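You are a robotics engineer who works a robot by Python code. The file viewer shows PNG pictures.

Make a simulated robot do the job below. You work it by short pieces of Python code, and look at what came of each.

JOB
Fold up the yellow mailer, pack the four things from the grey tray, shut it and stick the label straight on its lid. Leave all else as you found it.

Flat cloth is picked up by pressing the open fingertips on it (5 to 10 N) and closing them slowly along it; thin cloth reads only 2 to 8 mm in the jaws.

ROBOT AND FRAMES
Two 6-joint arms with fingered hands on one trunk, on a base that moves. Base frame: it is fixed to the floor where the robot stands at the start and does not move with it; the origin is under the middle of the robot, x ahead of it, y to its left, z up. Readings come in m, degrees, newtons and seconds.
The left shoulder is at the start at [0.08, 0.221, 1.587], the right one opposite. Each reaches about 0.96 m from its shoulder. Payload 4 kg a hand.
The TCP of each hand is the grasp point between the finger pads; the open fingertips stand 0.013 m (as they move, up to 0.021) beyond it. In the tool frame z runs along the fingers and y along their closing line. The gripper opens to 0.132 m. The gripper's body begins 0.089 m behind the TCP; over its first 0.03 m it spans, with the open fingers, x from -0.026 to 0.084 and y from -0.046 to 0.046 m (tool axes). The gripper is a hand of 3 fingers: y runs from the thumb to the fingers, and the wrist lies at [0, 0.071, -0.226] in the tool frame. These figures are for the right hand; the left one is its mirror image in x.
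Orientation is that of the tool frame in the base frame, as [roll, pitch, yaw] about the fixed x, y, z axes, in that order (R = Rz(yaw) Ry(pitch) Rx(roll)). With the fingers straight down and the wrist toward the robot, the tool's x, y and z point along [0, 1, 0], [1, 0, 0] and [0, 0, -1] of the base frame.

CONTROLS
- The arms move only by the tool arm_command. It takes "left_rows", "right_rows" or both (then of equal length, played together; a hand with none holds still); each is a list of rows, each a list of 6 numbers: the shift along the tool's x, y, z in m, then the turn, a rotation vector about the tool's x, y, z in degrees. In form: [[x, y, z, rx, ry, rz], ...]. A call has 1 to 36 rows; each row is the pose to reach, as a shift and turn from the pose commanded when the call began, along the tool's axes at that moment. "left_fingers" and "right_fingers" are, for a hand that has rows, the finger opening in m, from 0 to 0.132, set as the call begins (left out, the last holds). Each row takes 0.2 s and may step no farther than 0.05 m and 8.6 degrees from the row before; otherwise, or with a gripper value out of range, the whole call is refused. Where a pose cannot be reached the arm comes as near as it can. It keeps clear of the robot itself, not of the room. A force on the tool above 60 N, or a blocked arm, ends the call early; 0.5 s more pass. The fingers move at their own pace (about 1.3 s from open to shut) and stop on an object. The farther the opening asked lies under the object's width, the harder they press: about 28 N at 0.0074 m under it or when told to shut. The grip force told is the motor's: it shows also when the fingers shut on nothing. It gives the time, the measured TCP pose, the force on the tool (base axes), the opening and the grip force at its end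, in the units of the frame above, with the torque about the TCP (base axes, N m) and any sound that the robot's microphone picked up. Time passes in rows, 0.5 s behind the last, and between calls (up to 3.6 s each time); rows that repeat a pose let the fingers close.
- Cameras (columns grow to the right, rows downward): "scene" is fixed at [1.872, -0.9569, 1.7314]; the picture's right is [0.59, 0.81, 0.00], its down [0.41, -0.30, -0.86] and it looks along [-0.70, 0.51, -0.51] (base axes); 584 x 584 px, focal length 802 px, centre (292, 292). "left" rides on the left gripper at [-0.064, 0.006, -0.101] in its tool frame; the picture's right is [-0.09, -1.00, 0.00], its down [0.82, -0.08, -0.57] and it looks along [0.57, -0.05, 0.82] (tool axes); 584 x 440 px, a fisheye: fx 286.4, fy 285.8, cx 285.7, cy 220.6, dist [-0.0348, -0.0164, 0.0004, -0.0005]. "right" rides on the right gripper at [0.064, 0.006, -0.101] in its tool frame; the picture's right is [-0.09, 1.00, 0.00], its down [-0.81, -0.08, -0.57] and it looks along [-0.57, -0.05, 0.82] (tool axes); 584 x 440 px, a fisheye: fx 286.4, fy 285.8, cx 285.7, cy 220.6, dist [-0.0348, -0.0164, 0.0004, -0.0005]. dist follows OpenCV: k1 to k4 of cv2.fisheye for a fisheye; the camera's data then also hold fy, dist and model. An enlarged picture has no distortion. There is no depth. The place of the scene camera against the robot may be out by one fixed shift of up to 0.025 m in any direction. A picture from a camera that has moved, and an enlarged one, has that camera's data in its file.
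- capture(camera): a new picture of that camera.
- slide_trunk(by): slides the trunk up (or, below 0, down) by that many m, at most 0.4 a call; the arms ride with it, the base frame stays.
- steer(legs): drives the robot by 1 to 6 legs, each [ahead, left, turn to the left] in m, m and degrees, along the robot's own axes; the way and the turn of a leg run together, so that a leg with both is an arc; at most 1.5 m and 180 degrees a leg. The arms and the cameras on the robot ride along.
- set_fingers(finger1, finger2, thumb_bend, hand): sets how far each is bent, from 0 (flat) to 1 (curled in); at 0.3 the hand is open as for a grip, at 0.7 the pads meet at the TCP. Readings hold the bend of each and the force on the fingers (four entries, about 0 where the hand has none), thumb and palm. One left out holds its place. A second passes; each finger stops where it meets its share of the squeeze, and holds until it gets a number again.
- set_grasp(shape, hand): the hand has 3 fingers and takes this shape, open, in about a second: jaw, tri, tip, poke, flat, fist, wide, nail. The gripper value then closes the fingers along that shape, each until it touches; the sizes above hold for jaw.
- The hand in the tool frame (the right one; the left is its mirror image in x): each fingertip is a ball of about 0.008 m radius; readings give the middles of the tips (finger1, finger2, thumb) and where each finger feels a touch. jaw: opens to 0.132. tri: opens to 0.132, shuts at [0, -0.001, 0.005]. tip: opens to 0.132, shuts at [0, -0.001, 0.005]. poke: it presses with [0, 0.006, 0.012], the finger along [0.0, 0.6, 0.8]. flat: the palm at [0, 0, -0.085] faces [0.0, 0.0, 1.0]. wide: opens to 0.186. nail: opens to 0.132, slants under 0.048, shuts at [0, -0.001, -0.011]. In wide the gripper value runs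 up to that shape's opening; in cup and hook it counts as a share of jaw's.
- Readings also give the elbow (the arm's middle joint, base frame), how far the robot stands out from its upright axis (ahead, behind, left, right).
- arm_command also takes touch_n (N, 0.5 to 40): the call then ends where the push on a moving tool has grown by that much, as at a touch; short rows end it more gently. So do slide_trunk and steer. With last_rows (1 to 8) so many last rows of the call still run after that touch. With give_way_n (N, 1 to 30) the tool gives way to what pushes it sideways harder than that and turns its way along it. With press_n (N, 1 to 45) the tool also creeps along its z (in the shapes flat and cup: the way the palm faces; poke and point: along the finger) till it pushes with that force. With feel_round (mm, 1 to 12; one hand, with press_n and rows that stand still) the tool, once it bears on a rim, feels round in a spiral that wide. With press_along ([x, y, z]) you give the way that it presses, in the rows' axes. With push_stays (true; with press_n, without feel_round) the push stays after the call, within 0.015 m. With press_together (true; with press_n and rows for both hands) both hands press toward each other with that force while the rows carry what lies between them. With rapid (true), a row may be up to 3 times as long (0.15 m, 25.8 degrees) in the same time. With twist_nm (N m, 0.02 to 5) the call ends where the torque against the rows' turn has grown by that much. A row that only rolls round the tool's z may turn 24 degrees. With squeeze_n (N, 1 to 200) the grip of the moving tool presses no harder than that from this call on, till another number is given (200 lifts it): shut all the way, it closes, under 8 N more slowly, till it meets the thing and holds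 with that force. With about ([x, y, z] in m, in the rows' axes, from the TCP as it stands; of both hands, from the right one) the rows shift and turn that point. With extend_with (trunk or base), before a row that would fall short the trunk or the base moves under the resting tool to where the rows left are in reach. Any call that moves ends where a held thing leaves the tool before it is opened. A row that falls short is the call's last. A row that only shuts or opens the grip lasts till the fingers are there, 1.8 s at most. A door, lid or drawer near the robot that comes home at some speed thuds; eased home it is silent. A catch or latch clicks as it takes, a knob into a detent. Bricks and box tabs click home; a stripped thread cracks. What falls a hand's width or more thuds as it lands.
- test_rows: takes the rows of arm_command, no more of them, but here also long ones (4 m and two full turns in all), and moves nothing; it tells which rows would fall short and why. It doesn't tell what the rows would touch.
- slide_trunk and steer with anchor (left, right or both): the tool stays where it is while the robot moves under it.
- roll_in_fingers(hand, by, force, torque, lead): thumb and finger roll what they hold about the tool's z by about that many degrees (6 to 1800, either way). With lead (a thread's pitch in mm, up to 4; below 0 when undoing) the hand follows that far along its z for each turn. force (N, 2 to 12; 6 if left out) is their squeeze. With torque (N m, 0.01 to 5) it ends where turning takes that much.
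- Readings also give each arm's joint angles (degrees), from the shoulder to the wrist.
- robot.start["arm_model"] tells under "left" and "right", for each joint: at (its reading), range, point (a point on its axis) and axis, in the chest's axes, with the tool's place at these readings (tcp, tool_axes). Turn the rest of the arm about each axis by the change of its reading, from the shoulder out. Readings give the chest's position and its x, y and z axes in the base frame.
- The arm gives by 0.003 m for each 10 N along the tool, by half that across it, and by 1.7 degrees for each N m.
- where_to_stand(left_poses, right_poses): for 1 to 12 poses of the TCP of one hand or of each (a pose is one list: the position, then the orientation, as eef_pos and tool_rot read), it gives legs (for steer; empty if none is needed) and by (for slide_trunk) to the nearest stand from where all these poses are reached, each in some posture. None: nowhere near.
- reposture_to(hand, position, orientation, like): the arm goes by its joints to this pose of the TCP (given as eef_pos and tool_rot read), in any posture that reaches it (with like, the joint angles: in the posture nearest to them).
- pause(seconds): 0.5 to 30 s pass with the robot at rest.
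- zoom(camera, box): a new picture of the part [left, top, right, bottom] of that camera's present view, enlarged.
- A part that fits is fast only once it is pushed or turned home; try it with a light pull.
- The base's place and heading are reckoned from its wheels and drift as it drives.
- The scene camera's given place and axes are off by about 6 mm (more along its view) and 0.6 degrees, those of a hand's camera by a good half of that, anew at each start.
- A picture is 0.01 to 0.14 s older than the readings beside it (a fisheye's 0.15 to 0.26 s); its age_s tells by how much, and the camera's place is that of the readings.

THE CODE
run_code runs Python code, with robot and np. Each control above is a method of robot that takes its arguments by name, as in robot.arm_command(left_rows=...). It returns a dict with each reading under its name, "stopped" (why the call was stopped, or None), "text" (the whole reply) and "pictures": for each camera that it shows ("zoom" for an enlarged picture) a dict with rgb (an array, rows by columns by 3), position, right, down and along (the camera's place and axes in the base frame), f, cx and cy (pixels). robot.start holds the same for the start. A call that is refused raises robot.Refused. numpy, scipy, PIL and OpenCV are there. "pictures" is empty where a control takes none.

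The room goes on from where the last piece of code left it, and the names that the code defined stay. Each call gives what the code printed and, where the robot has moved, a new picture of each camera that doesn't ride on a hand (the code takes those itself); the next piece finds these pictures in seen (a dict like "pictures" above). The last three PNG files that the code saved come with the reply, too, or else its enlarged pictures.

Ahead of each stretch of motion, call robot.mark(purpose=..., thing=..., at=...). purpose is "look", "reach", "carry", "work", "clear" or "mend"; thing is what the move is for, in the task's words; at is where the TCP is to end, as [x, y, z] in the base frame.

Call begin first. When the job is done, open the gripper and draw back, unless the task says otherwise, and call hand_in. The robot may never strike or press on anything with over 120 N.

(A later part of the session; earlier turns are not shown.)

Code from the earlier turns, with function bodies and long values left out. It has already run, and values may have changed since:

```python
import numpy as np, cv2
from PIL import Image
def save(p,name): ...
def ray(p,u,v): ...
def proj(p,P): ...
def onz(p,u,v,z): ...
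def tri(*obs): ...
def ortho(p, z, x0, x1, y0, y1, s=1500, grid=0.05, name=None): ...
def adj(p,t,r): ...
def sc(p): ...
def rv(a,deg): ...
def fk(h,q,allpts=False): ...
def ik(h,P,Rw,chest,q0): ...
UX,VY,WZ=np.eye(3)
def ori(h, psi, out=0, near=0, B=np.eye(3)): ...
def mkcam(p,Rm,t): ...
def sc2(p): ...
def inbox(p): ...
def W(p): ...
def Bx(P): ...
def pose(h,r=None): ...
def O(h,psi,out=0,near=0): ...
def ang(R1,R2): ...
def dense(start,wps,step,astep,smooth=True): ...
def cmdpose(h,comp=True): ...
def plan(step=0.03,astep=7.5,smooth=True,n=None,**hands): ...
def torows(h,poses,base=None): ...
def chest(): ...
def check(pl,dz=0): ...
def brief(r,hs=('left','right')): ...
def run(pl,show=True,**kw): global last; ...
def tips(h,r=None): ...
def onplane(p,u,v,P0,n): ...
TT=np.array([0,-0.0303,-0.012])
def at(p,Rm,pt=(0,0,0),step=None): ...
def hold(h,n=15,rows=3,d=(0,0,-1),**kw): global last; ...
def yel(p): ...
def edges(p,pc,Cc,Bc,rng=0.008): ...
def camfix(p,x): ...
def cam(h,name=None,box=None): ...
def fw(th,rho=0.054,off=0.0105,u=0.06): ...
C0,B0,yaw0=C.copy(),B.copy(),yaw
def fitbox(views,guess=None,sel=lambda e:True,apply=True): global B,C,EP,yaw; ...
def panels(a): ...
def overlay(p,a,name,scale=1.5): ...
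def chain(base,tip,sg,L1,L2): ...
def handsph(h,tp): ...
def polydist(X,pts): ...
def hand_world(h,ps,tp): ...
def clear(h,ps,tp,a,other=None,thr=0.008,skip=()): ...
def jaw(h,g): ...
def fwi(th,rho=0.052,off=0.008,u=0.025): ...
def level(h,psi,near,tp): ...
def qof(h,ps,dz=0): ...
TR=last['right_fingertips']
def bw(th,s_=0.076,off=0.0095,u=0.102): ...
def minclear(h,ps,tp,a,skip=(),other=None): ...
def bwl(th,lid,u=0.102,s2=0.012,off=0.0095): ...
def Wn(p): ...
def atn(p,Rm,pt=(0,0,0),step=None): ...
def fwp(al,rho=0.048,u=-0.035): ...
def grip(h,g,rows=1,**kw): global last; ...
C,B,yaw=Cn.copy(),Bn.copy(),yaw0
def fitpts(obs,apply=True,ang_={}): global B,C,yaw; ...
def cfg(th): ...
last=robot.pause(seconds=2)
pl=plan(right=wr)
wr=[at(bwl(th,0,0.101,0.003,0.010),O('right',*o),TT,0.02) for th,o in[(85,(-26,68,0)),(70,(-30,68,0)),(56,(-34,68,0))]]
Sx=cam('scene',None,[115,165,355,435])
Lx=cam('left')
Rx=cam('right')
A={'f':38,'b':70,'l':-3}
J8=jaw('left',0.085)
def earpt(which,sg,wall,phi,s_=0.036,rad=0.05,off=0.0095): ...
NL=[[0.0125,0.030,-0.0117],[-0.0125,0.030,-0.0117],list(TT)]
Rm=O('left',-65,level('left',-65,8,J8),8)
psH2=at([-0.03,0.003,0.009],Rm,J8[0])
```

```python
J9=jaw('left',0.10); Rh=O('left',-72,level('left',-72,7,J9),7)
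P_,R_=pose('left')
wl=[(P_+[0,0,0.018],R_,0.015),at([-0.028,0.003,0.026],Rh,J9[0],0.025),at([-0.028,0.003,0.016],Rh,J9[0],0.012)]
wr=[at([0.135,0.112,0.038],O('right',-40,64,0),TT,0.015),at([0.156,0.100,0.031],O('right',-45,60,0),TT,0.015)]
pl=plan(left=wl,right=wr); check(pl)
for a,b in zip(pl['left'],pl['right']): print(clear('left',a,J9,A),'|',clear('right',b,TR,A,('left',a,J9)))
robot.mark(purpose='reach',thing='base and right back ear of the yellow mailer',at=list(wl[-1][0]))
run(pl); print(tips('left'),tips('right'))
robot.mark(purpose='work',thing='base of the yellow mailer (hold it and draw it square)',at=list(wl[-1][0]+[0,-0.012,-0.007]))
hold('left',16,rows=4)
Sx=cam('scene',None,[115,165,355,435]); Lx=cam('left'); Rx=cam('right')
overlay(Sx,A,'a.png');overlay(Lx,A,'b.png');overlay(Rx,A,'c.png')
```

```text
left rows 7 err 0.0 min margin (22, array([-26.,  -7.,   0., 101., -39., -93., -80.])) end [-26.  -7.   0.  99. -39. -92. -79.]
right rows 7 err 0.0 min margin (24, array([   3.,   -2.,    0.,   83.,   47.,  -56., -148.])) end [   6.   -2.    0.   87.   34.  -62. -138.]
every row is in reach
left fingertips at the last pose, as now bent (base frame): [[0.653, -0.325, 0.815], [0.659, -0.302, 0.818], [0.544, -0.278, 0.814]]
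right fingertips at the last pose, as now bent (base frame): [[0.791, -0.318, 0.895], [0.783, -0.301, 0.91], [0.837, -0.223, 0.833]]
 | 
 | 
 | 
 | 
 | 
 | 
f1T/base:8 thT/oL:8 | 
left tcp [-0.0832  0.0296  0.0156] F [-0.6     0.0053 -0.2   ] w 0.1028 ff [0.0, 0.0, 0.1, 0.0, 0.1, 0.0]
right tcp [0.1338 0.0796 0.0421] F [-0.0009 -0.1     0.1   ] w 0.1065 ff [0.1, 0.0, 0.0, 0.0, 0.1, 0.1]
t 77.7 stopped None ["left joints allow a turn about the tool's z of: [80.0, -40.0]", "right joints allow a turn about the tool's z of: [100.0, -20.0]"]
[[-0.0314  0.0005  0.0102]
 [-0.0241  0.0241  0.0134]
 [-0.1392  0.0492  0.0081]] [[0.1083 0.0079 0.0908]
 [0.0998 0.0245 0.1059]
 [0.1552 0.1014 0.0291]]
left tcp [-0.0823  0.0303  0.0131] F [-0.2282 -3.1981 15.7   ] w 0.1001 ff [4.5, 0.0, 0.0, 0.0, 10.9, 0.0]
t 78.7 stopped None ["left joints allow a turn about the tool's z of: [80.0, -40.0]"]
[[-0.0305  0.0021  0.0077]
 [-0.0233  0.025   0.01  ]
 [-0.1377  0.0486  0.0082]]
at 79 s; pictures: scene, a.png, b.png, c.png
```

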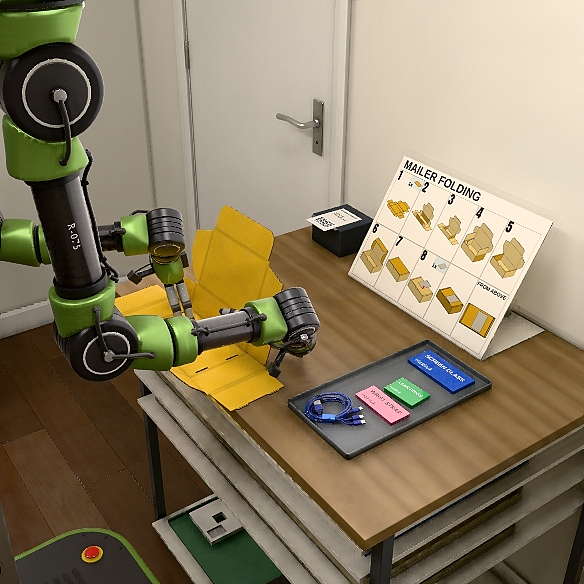

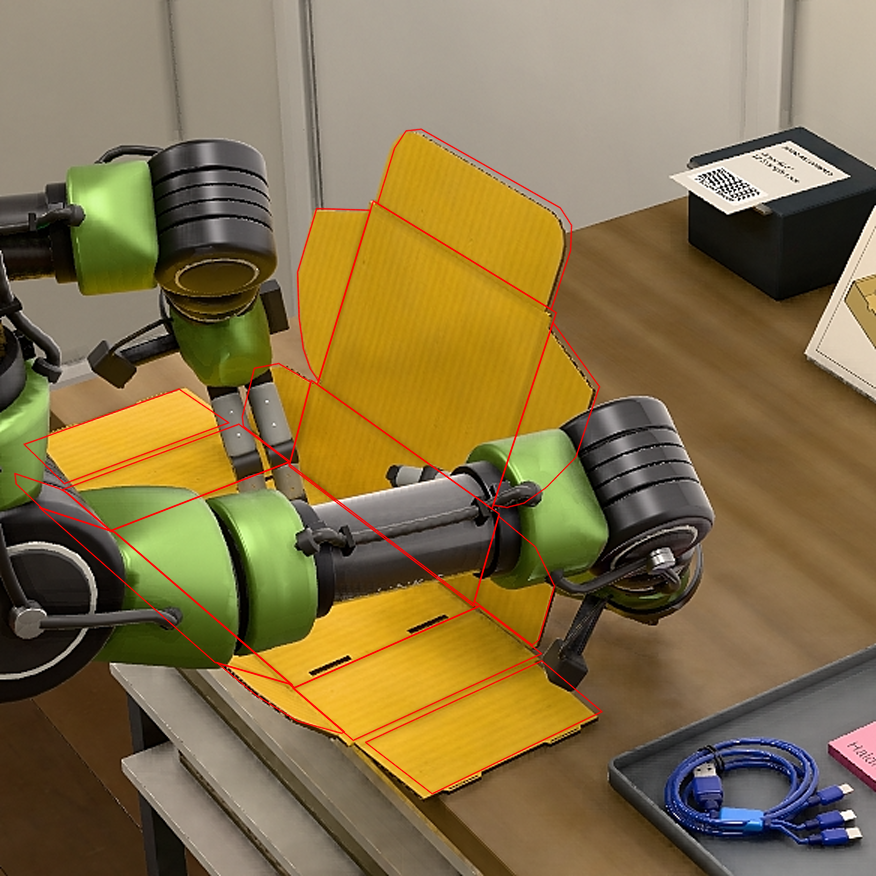

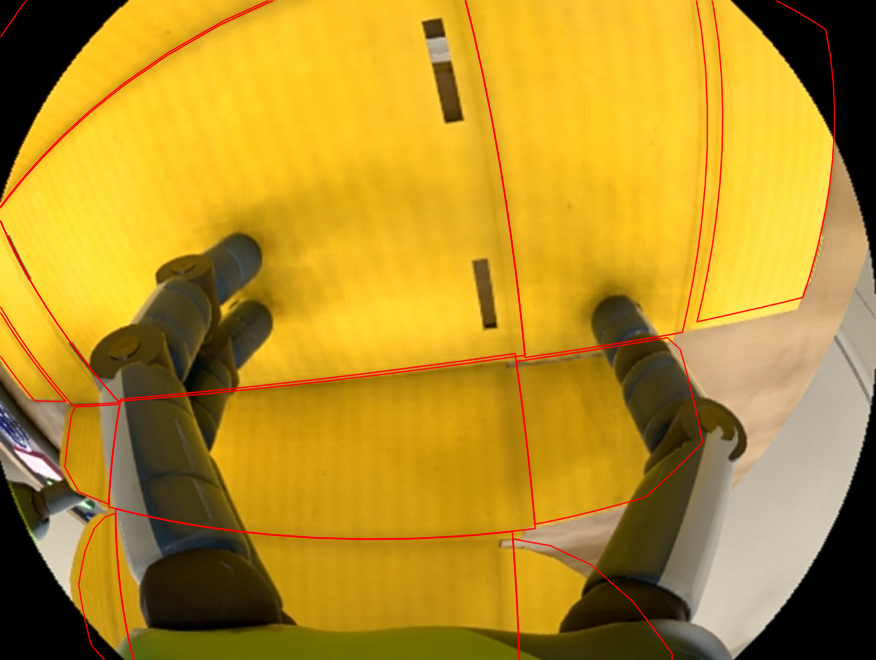

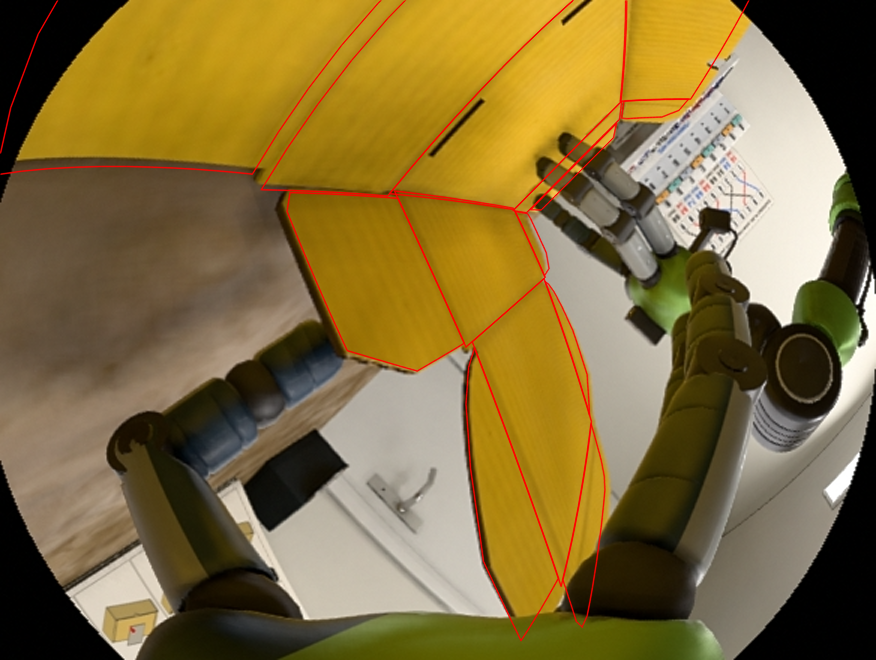

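```python
def drag(h,dxy,dyaw,n=15,rows=4):
    global last,C,B,yaw
    P,Rm=pose(h); ps=[]
    for s_ in np.linspace(0,1,rows+1)[1:]:
        Rz=rv(WZ,dyaw*s_+1e-9); ps.append((C+Rz@(P-C)+B@np.array([dxy[0],dxy[1],0])*s_,Rz@Rm))
    last=robot.arm_command(**{h+'_rows':torows(h,ps,(P,Rm))},press_n=n,push_stays=True,press_along=[float(x) for x in Rm.T@np.array([0,0,-1.])])
    C=C+B@np.array([dxy[0],dxy[1],0]); yaw+=dyaw; B=rv(WZ,yaw); brief(last,[h]); print(tips(h))
drag('left',(0,-0.009),-4.2,n=22)
Sx=cam('scene',None,[115,165,355,435]); Lx=cam('left'); Rx=cam('right')
overlay(Sx,A,'a.png');overlay(Lx,A,'b.png');overlay(Rx,A,'c.png'); print(tips('right'))
```

```text
left tcp [-0.0842  0.0327  0.0142] F [-1.5098  0.1029 20.5   ] w 0.0998 ff [9.2, 0.0, 0.0, 0.1, 11.0, 0.0]
t 80.1 stopped None ["left joints allow a turn about the tool's z of: [70.0, -50.0]"]
[[-0.0314  0.0049  0.0086]
 [-0.0251  0.0283  0.011 ]
 [-0.143   0.0505  0.0106]]
[[0.108  0.0245 0.0908]
 [0.0983 0.0404 0.1059]
 [0.1479 0.1213 0.0291]]
at 80 s; pictures: scene, a.png, b.png, c.png
```

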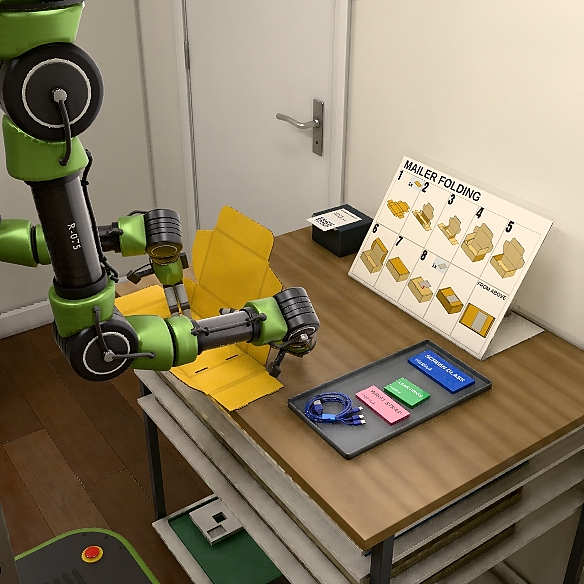

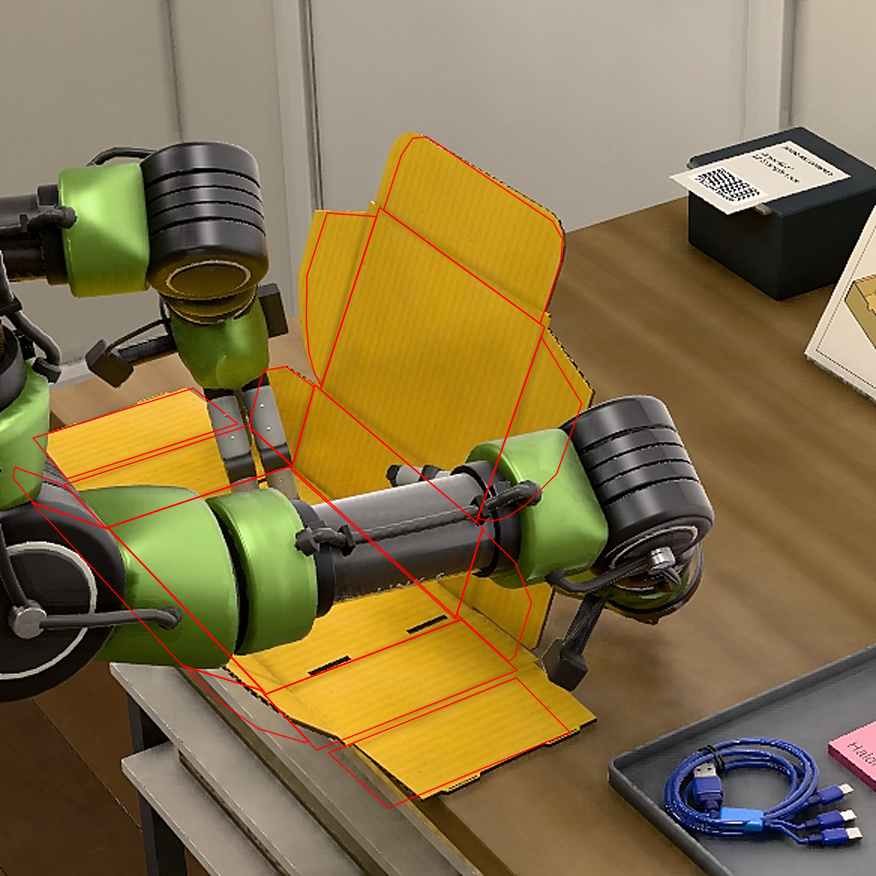

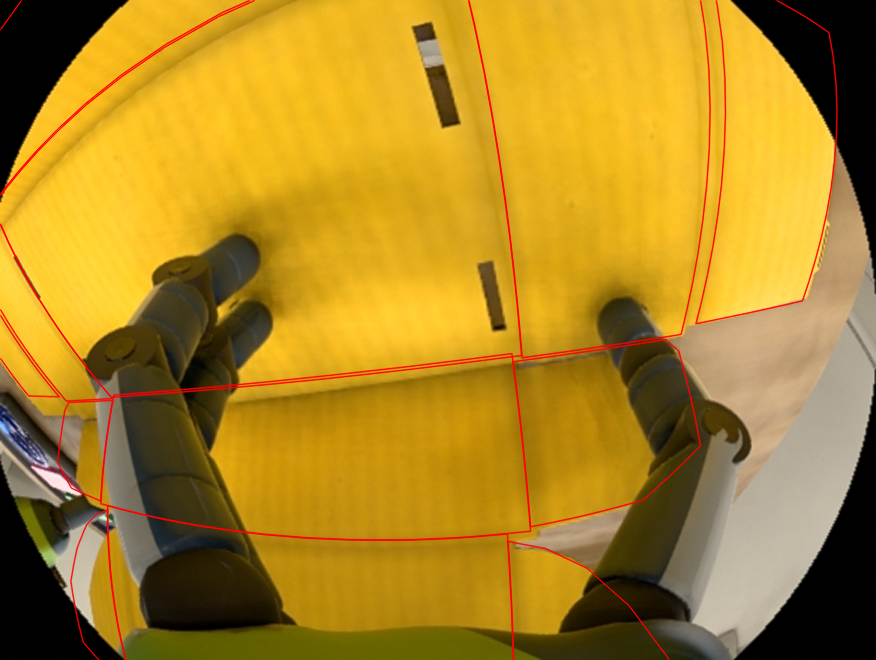

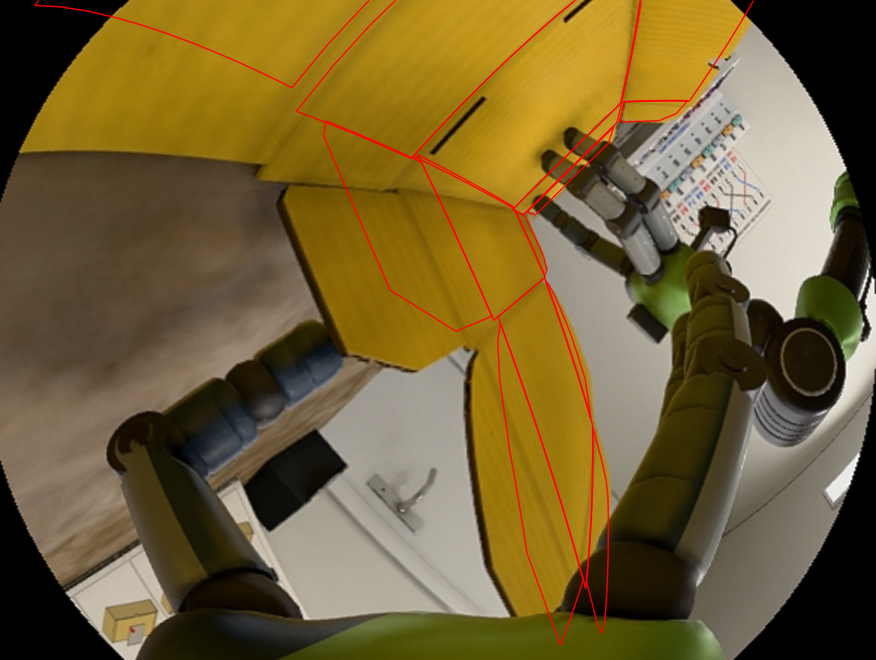

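```python
def slots(p,name=None):
    out=[]; im=ortho(inbox(p),0,-0.13,0.13,-0.08,0.08,s=4000,grid=0)
    Y=im[...,0].astype(float)-im[...,2]; m=(Y<0.5*np.median(Y[Y>60])).astype(np.uint8)
    n,lab,st,ce=cv2.connectedComponentsWithStats(m)
    for i in range(1,n):
        w_,h_=st[i,2]/4000,st[i,3]/4000
        if 0.002<w_<0.009 and 0.024<h_<0.033:
            q=np.array([-0.13+(st[i,0]+st[i,2]/2)/4000,0.08-(st[i,1]+st[i,3]/2)/4000])
            mod=np.sign(q)*[0.1025,0.0355]
            if np.linalg.norm(q-mod)<0.025: uv=proj(p,W([q[0],q[1],0])); out.append((p,uv[0],uv[1],tuple(mod)))
    if name: Image.fromarray(im).save(name)
    return out
Sz=cam('scene',None,[150,320,300,430])
ob=slots(Sz)+slots(Lx)+slots(Rx); print([o[3] for o in ob]); fitpts(ob)
def edge_v(u):
    n=B0[:,1]; return ((C0+B0@[0,-0.108,0]-W([u,0,0]))@n)/(B[:,1]@n)
print('edge',edge_v(-0.23),edge_v(0),edge_v(0.23))
drag('left',(0,-0.021),-1.0,n=16,rows=4)
Sz=cam('scene',None,[150,320,300,430]); Lx=cam('left'); Rx=cam('right')
ob=slots(Sz)+slots(Lx)+slots(Rx); print([o[3] for o in ob]); fitpts(ob)
print('edge',edge_v(-0.23),edge_v(0),edge_v(0.23),tips('left'),tips('right'))
overlay(Sz,A,'a.png');overlay(Lx,A,'b.png');overlay(Rx,A,'c.png')
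```

```text
[(np.float64(0.1025), np.float64(0.0355)), (np.float64(0.1025), np.float64(-0.0355)), (np.float64(-0.1025), np.float64(0.0355)), (np.float64(0.1025), np.float64(-0.0355)), (np.float64(-0.1025), np.float64(-0.0355)), (np.float64(0.1025), np.float64(0.0355))]
res mm [-0.5 -0.9  0.  -0.9  0.9  0.8  2.8  0.8  0.9  0.5 -4.1 -0.2] shift [0.002  0.0086 0.    ] turn 2.95 C [ 0.686  -0.3269  0.8037] yaw -0.75
edge -0.03297754574766038 -0.04260079309563534 -0.05222404044361029
left tcp [-0.0827  0.0294  0.0143] F [-0.2616  5.2945 14.4   ] w 0.0993 ff [5.4, 0.0, 0.0, 0.1, 9.7, 0.0]
t 81.5 stopped None ["left joints allow a turn about the tool's z of: [70.0, -50.0]"]
[[-0.0317 -0.0015  0.0084]
 [-0.024   0.021   0.0112]
 [-0.136   0.0503  0.0092]]
[(np.float64(0.1025), np.float64(0.0355)), (np.float64(0.1025), np.float64(-0.0355)), (np.float64(-0.1025), np.float64(0.0355)), (np.float64(-0.1025), np.float64(-0.0355)), (np.float64(0.1025), np.float64(-0.0355)), (np.float64(0.1025), np.float64(0.0355))]
res mm [-0.1 -0.8 -0.  -0.7  1.3  0.2  1.4  0.6  0.9  1.  -3.5 -0.3] shift [0.0011 0.003  0.    ] turn -1.86 C [ 0.6869 -0.3449  0.8037] yaw -3.61
edge -0.02650164429610548 -0.024624060153520595 -0.022746476010935716 [[-0.0327 -0.0055  0.0084]
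 [-0.0257  0.0172  0.0112]
 [-0.1385  0.0428  0.0092]] [[0.1042 0.0339 0.0907]
 [0.0946 0.0498 0.1058]
 [0.1442 0.1307 0.029 ]]
at 81 s; pictures: scene, a.png, b.png, c.png
```

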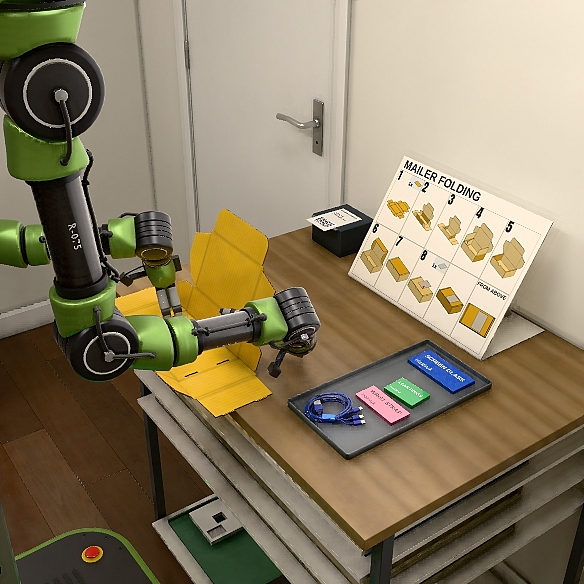

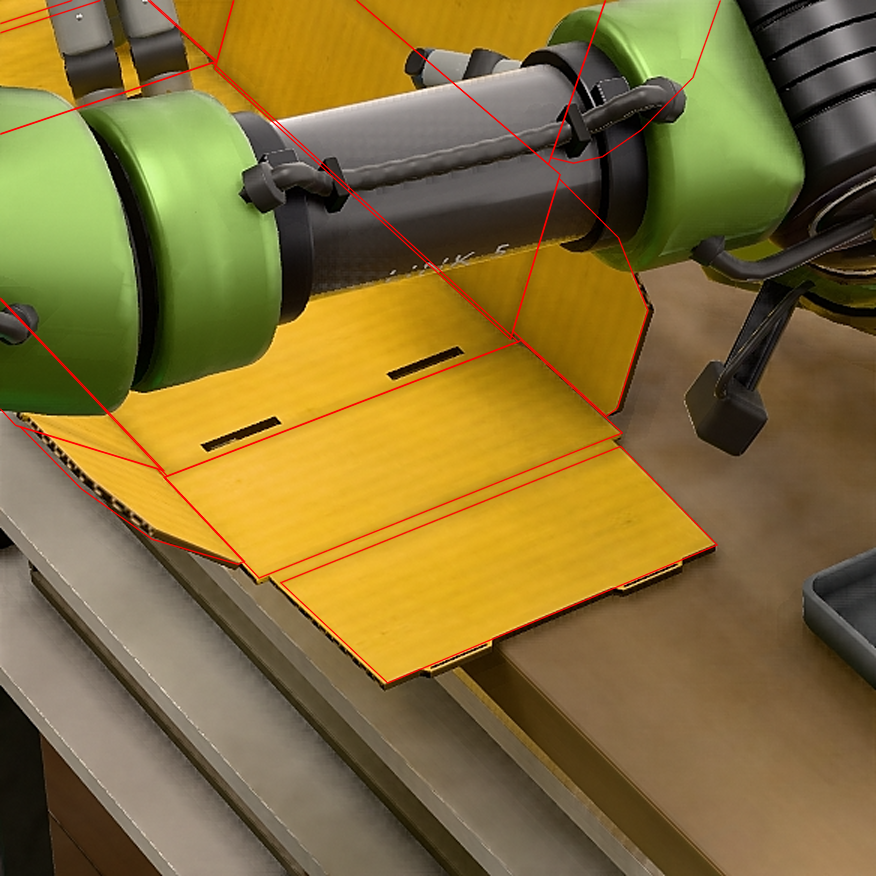

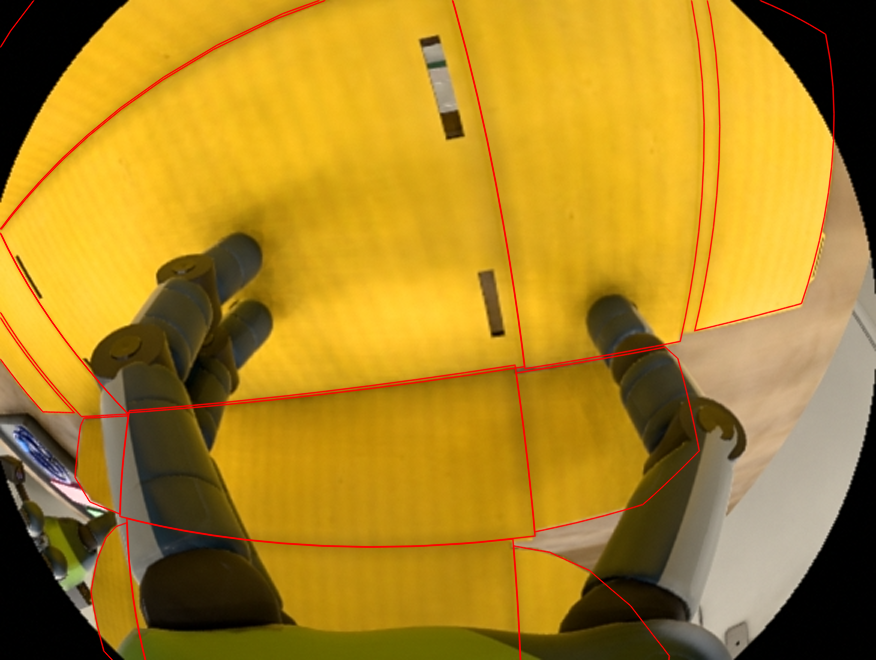

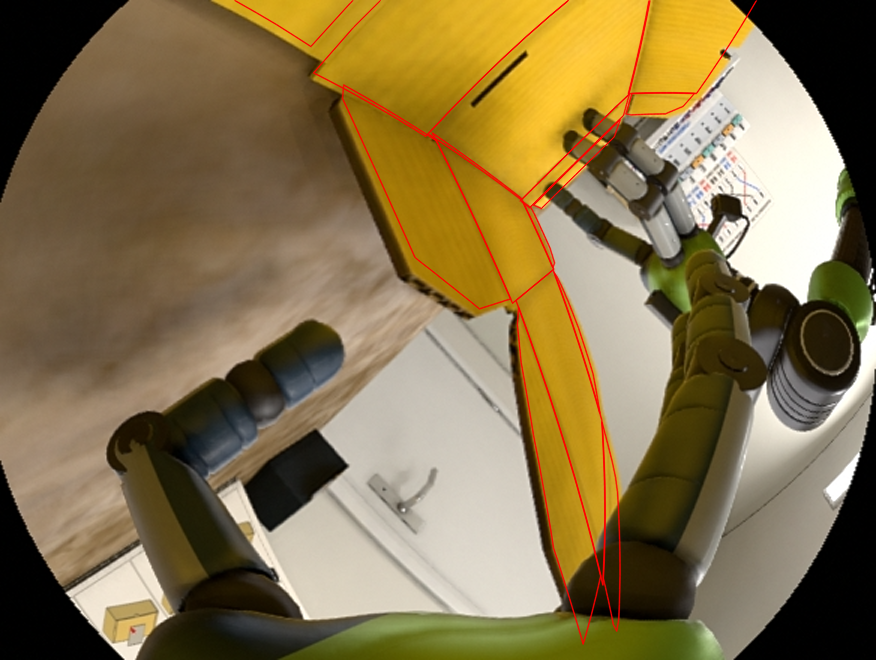

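```python
hold('left',25,rows=2)
psH=pose('left'); JH=last['left_fingertips']
wr=[at([0.156,0.102,0.029],O('right',-48,56,0),TT,0.02)]
for phi,o in[(15,(-50,53,0)),(35,(-53,48,0)),(55,(-55,44,0)),(75,(-58,40,3)),(95,(-58,36,5)),(115,(-56,32,5)),(135,(-52,30,5))]:
    wall=70+8*np.cos(np.radians(phi))*min(1,phi/30); p=earpt('b',1,wall,phi,0.033,0.05,0.0085); ps=at(p,O('right',*o),TT,0.014); wr.append(ps)
    print(phi,np.round(p,3),qof('right',ps),clear('right',ps,TR,dict(A,b=wall,ebR=phi),('left',psH,JH)))
pl=plan(right=wr); check(pl)
robot.mark(purpose='work',thing='right back ear of the yellow mailer',at=list(wr[-1][0]))
run(pl); brief(last,['left']); print(tips('right'))
Sx=cam('scene',None,[115,165,355,435]); Lx=cam('left'); Rx=cam('right')
A2=dict(A,b=65,ebR=135)
overlay(Sx,A2,'a.png');overlay(Lx,A2,'b.png');overlay(Rx,A2,'c.png')
```

```text
left tcp [-0.0842  0.0235  0.0138] F [ 2.0929  4.9416 25.1   ] w 0.0989 ff [9.1, 0.0, 0.0, 0.0, 16.1, 0.0]
t 82.5 stopped None ["left joints allow a turn about the tool's z of: [70.0, -50.0]"]
[[-0.0327 -0.0068  0.0085]
 [-0.0253  0.0168  0.0105]
 [-0.1381  0.0428  0.0089]]
15 [0.156 0.072 0.032] (array([   3.,  -12.,    0.,  100.,   21.,  -64., -124.]), np.float64(0.0), 47) thT/ebR:1
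35 [0.151 0.054 0.036] (array([  -2.,  -15.,    0.,  105.,   12.,  -66., -116.]), np.float64(0.0), 42) thT/ebR:1
55 [0.141 0.041 0.04 ] (array([  -7.,  -16.,    0.,  108.,    6.,  -69., -108.]), np.float64(0.0), 39) thT/ebR:1
75 [0.127 0.034 0.045] (array([-14., -17.,   0., 110.,  -2., -70., -98.]), np.float64(0.0), 37) thT/ebR:1
95 [0.11  0.032 0.048] (array([-22., -17.,   0., 111., -10., -71., -90.]), np.float64(0.0), 36) thT/ebR:1
115 [0.092 0.036 0.049] (array([-27., -15.,   0., 109., -15., -74., -87.]), np.float64(0.0), 38) thT/ebR:1
135 [0.076 0.044 0.047] (array([-30., -12.,   0., 107., -18., -73., -87.]), np.float64(0.0), 40) thT/ebR:1 thd/ebR:5 f2T/OTHER f1p:17
right rows 11 err 0.0 min margin (36, array([-19., -17.,   0., 111.,  -7., -71., -93.])) end [-30. -12.   0. 107. -18. -73. -87.]
every row is in reach
right fingertips at the last pose, as now bent (base frame): [[0.678, -0.386, 0.879], [0.667, -0.368, 0.888], [0.764, -0.305, 0.85]]
right tcp [0.048  0.0256 0.0476] F [ 0.7616 -0.9539  0.3   ] w 0.1064 ff [0.1, 0.0, 0.0, 0.0, 0.7, 0.0]
t 86.0 stopped None ["right joints allow a turn about the tool's z of: [80.0, -60.0]"]
left tcp [-0.0843  0.0234  0.0147] F [ 2.2746  3.6505 25.9   ] w 0.1008 ff [9.5, 0.0, 0.1, 0.1, 15.7, 0.0]
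t 86.0 stopped None ["right joints allow a turn about the tool's z of: [80.0, -60.0]"]
[[-0.005  -0.0422  0.0754]
 [-0.0182 -0.0245  0.0848]
 [ 0.0749  0.0449  0.0474]]
at 86 s; pictures: scene, a.png, b.png, c.png
```

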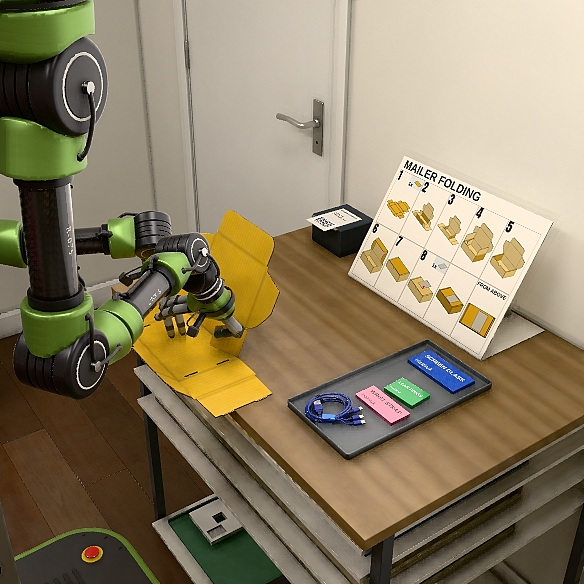

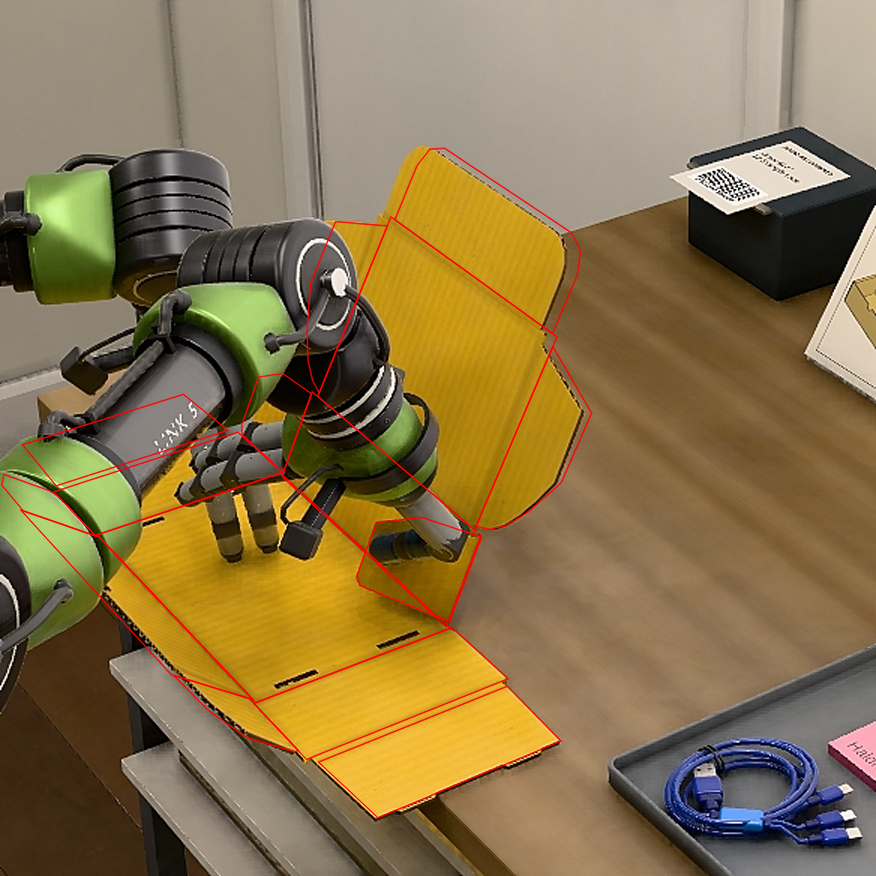

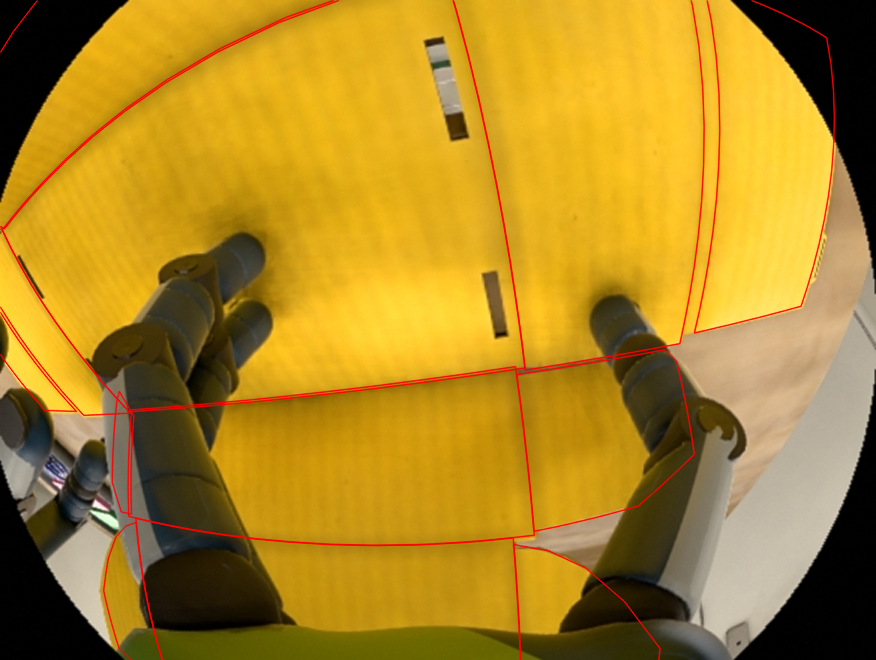

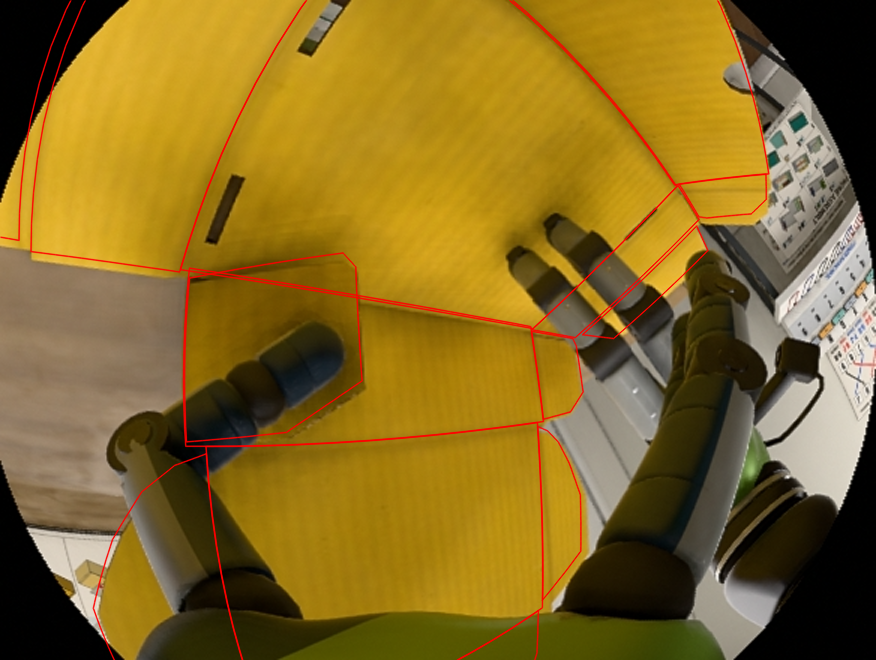

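```python
A=dict(A,b=69,ebR=75)
for o in[(-120,40,12),(-120,40,25),(-110,40,25),(-105,35,25),(-115,45,30)]:
    print(o)
    for th in(40,90,132):
        p=fw(th,0.054,0.009,0.07); ps=at(p,O('right',*o),TT)
        print('  ',th,qof('right',ps),clear('right',ps,NL,dict(A,f=th),('left',psH,JH)))
    for phi in(0,45,90,135):
        p=earpt('f',1,72,phi,0.035,0.05,0.0085); ps=at(p,O('right',*o),TT)
        print('  e',phi,np.round(p,3),qof('right',ps),clear('right',ps,NL,dict(A,f=72,efR=phi),('left',psH,JH)))
print(clear('left',psH,JH,dict(A,f=133),skip=('f1T','f2T','thT')))
```

```text
(-120, 40, 12)
   40 (array([-35., -24.,   0., 114.,   7., -93., -30.]), np.float64(0.0), 22) thT/f:1 thd/f:3 thp/efR:7 thp/f:8 thd/efR:8
   90 (array([ -30.,  -19.,    0.,  115.,    7., -100.,  -34.]), np.float64(0.0), 15) thT/f:1 thd/f:5
   132 (array([ -26.,  -14.,    0.,  110.,    7., -100.,  -38.]), np.float64(0.0), 15) thT/f:1 thd/f:4
  e 0 [ 0.156 -0.086  0.03 ] (array([-11., -26.,   0., 116.,   5., -96., -53.]), np.float64(0.0), 19) thT/efR:1 thd/efR:4 f1T/f:7 f1T/efR:8
  e 45 [ 0.147 -0.05   0.041] (array([ -11.,  -20.,    0.,  114.,    5., -100.,  -53.]), np.float64(0.0), 15) thT/efR:1
  e 90 [ 0.114 -0.031  0.048] (array([ -17.,  -16.,    0.,  112.,    6., -101.,  -47.]), np.float64(0.0), 14) thT/efR:1
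  e 135 [ 0.076 -0.039  0.045] (array([ -25.,  -15.,    0.,  110.,    7., -100.,  -39.]), np.float64(0.0), 15) thT/efR:1 thd/efR:5
(-120, 40, 25)
   40 (array([-44., -30.,   0., 117.,  -2., -80., -21.]), np.float64(0.0), 30) thT/f:1 thd/f:4
   90 (array([-37., -26.,   0., 119.,  -1., -86., -29.]), np.float64(0.0), 28) thT/f:1 thd/f:5
   132 (array([-31., -21.,   0., 114.,  -0., -86., -34.]), np.float64(0.0), 29) thT/f:1 thd/f:4
  e 0 [ 0.156 -0.086  0.03 ] (array([-15., -33.,   0., 119.,   2., -79., -50.]), np.float64(0.0), 28) thT/efR:1 f1T/f:4 thd/efR:4 f1T/efR:6
  e 45 [ 0.147 -0.05   0.041] (array([-15., -28.,   0., 118.,   2., -83., -51.]), np.float64(0.0), 29) thT/efR:1
  e 90 [ 0.114 -0.031  0.048] (array([-21., -23.,   0., 116.,   1., -86., -44.]), np.float64(0.0), 29) thT/efR:1
  e 135 [ 0.076 -0.039  0.045] (array([-30., -22.,   0., 115.,  -0., -86., -35.]), np.float64(0.0), 29) thT/efR:1 thd/efR:5
(-110, 40, 25)
   40 (array([-49., -31.,   0., 117.,  -9., -77., -22.]), np.float64(0.0), 30) thT/f:1 thd/f:2 thp/efR:5 thd/efR:6 thp/f:8
   90 (array([-41., -27.,   0., 119.,  -7., -82., -31.]), np.float64(0.0), 28) thT/f:1 thd/f:4
   132 (array([-35., -22.,   0., 115.,  -6., -82., -38.]), np.float64(0.0), 32) thT/f:1 thd/f:3 thd/efR:7
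  e 0 [ 0.156 -0.086  0.03 ] (array([-19., -35.,   0., 120.,  -3., -72., -53.]), np.float64(0.0), 27) thT/efR:1 thd/efR:3 f1T/f:4 f1T/efR:6
  e 45 [ 0.147 -0.05   0.041] (array([-18., -30.,   0., 119.,  -3., -77., -55.]), np.float64(0.0), 28) thT/efR:1
  e 90 [ 0.114 -0.031  0.048] (array([-24., -25.,   0., 117.,  -4., -80., -48.]), np.float64(0.0), 30) thT/efR:1
  e 135 [ 0.076 -0.039  0.045] (array([-34., -23.,   0., 115.,  -6., -81., -39.]), np.float64(0.0), 32) thT/efR:1 thd/efR:6
(-105, 35, 25)
   40 (array([-56., -29.,   0., 116., -15., -83., -18.]), np.float64(0.0), 31) thd/f:1 thT/f:1 thd/efR:3 thp/efR:4 thp/f:7
   90 (array([-47., -26.,   0., 119., -14., -86., -28.]), np.float64(0.0), 28) thT/f:1 thd/f:3
   132 (array([-40., -22.,   0., 115., -13., -85., -34.]), np.float64(0.0), 30) thT/f:1 thd/f:3
  e 0 [ 0.156 -0.086  0.03 ] (array([-29., -35.,   0., 120., -12., -74., -44.]), np.float64(0.0), 27) thT/efR:1 thd/efR:2 f1T/f:4 f1T/efR:5 f2T/f:8 f2T/efR:8
  e 45 [ 0.147 -0.05   0.041] (array([-25., -30.,   0., 119., -11., -78., -49.]), np.float64(0.0), 28) thT/efR:1
  e 90 [ 0.114 -0.031  0.048] (array([-30., -25.,   0., 117., -12., -82., -44.]), np.float64(0.0), 30) thT/efR:1
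  e 135 [ 0.076 -0.039  0.045] (array([-39., -22.,   0., 115., -13., -84., -35.]), np.float64(0.0), 31) thT/efR:1 thd/efR:7
(-115, 45, 30)
   40 (array([-47., -34.,   0., 117.,  -6., -68., -23.]), np.float64(0.0), 30) thT/f:1 thd/f:4 thp/efR:7
   90 (array([-38., -30.,   0., 119.,  -3., -74., -33.]), np.float64(0.0), 28) thT/f:1 thd/f:4
   132 (array([-31., -25.,   0., 115.,  -1., -74., -40.]), np.float64(0.0), 32) thT/f:1 thd/f:2 thp/efR:5 thd/efR:5
  e 0 [ 0.156 -0.086  0.03 ] (array([-12., -37.,   0., 119.,   4., -66., -60.]), np.float64(0.0), 28) thT/efR:1 thd/efR:4
  e 45 [ 0.147 -0.05   0.041] (array([-12., -32.,   0., 118.,   4., -71., -60.]), np.float64(0.0), 29) thT/efR:1
  e 90 [ 0.114 -0.031  0.048] (array([-20., -27.,   0., 117.,   2., -74., -52.]), np.float64(0.0), 30) thT/efR:1
  e 135 [ 0.076 -0.039  0.045] (array([-30., -26.,   0., 115.,  -1., -74., -41.]), np.float64(0.0), 32) thT/efR:1 thd/efR:6
f1d/f:3 f1p/f:4
at 86 s; pictures: none, as the robot has not moved
```

```python
Ro=O('right',-115,43,22)
wr=[at([0.108,0.030,0.049],O('right',-60,35,6),TT,0.02),at([0.128,-0.005,0.062],O('right',-72,38,10),TT),at([0.135,-0.075,0.088],O('right',-95,41,17),TT),at([0.10,-0.143,0.06],Ro,TT),at([0.075,-0.138,0.024],Ro,TT,0.02)]
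pl=plan(right=wr); check(pl)
for a in pl['right']: print(clear('right',a,NL,dict(A,f=40),('left',psH,JH)))
robot.mark(purpose='reach',thing='front wall of the yellow mailer',at=list(wr[-1][0]))
run(pl,right_fingers=0.044); print(tips('right'))
Sx=cam('scene',None,[115,255,335,435]); Rx=cam('right')
overlay(Sx,dict(A,f=40),'a.png');overlay(Rx,dict(A,f=40),'c.png')
```

```text
right rows 11 err 0.0 min margin (18, array([-28., -36.,   0., 129.,  -3., -83., -51.])) end [-46. -33.   0. 118.  -1. -76. -24.]
every row is in reach
right fingertips at the last pose, as now bent (base frame): [[0.664, -0.471, 0.909], [0.673, -0.449, 0.91], [0.753, -0.487, 0.828]]
thd/ebR:-8
thd/ebR:-6 thT/ebR:0









right tcp [ 0.0475 -0.1303  0.0384] F [-0.312   0.1807 -0.2   ] w 0.0431 ff [0.1, 0.0, 0.1, 0.1, 0.0, 0.0]
t 88.6 stopped None ["right joints allow a turn about the tool's z of: [210.0, -120.0]"]
[[ 0.0317 -0.1393  0.0664]
 [ 0.0378 -0.1166  0.0677]
 [ 0.0762 -0.1386  0.024 ]]
at 89 s; pictures: scene, a.png, c.png
```

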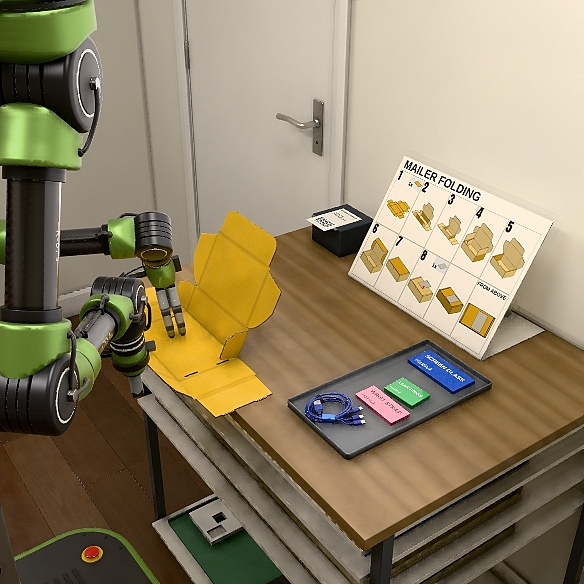

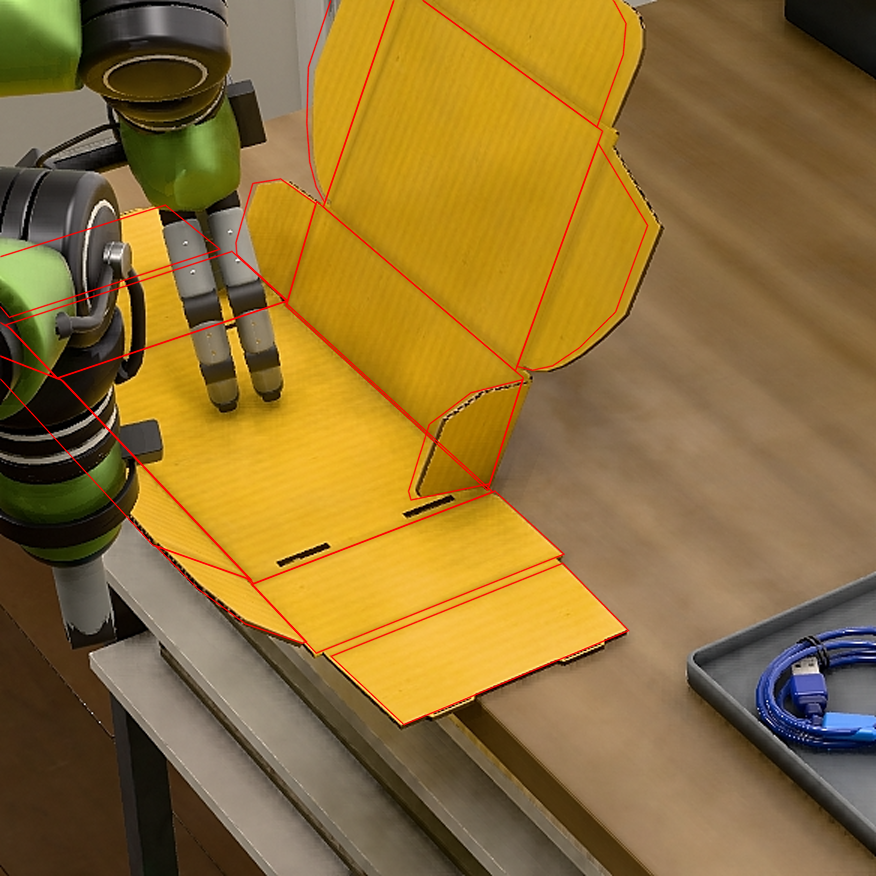

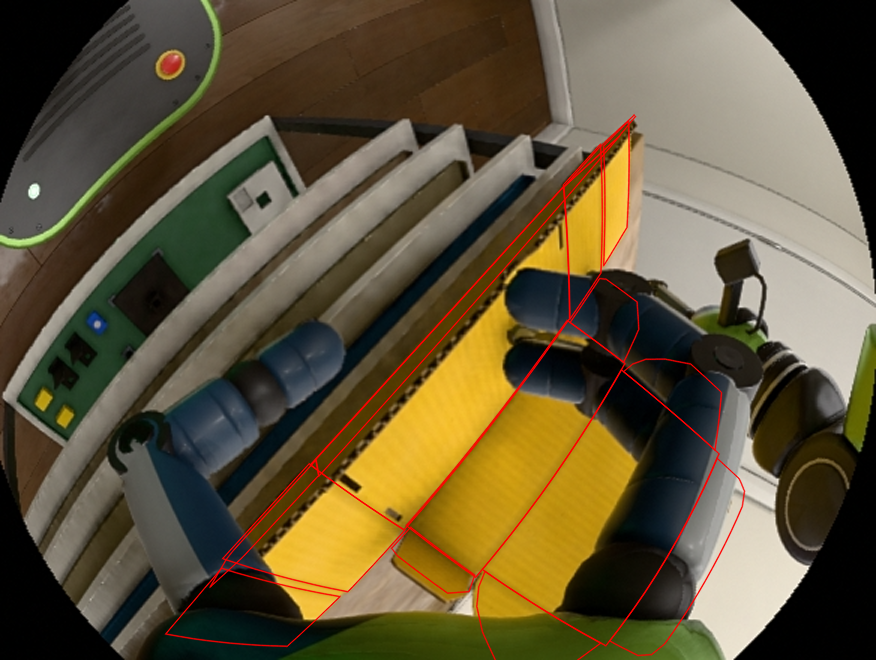

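```python
wr=[at(fw(t,0.054,0.009,0.07),Ro,TT,0.014) for t in(40,58,76,94,110,122)]+[at(fw(133,0.054,0.008,0.07),Ro,TT,0.007)]
pl=plan(right=wr); pl['right'].append(pl['right'][-1]); check(pl)
robot.mark(purpose='work',thing='front wall of the yellow mailer',at=list(wr[-1][0]))
run(pl); brief(last,['left']); print(tips('right'))
Rx=cam('right'); overlay(Rx,dict(A,f=132),'a.png')
wr=[at(fw(t,r_,0.009,u),Ro,TT,0.022) for t,r_,u in((110,0.054,0.07),(88,0.052,0.072),(68,0.048,0.082),(58,0.04,0.12),(58,0.036,0.155))]
robot.mark(purpose='reach',thing='right front ear of the yellow mailer',at=list(wr[-1][0]))
run(plan(right=wr)); print(tips('right'))
Sx=cam('scene',None,[115,255,335,435]); Rx=cam('right'); Lx=cam('left')
A=dict(A,f=72,b=67,ebR=72)
overlay(Lx,A,'b.png');overlay(Rx,A,'c.png')
```

```text
right rows 10 err 0.0 min margin (28, array([-37., -28.,   0., 119.,   1., -83., -33.])) end [-29. -21.   0. 114.   2. -85. -41.]
every row is in reach
right fingertips at the last pose, as now bent (base frame): [[0.708, -0.384, 0.89], [0.717, -0.361, 0.891], [0.753, -0.385, 0.847]]
right tcp [ 0.0405 -0.0306  0.0592] F [-0.2345 -4.2232  1.7   ] w 0.0422 ff [0.0, 0.0, 0.1, 0.0, 4.1, 0.0]
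t 91.2 stopped None ["right joints allow a turn about the tool's z of: [240.0, -110.0]"]
left tcp [-0.0832  0.0228  0.0125] F [ 3.635   2.7344 24.3   ] w 0.1011 ff [7.8, 0.0, 0.0, 0.1, 16.1, 0.0]
t 91.2 stopped None ["right joints allow a turn about the tool's z of: [240.0, -110.0]"]
[[ 0.0249 -0.0396  0.0873]
 [ 0.031  -0.0169  0.0885]
 [ 0.0686 -0.0382  0.045 ]]
right tcp [ 0.1247 -0.0847  0.0387] F [-0.1754  1.1913 -0.4   ] w 0.0437 ff [0.1, 0.2, 0.0, 0.1, 0.0, 0.0]
t 93.2 stopped None ["right joints allow a turn about the tool's z of: [120.0, -80.0]"]
[[ 0.1091 -0.0941  0.0667]
 [ 0.1149 -0.0713  0.0681]
 [ 0.1528 -0.0923  0.0239]]
at 93 s; pictures: scene, a.png, b.png, c.png
```

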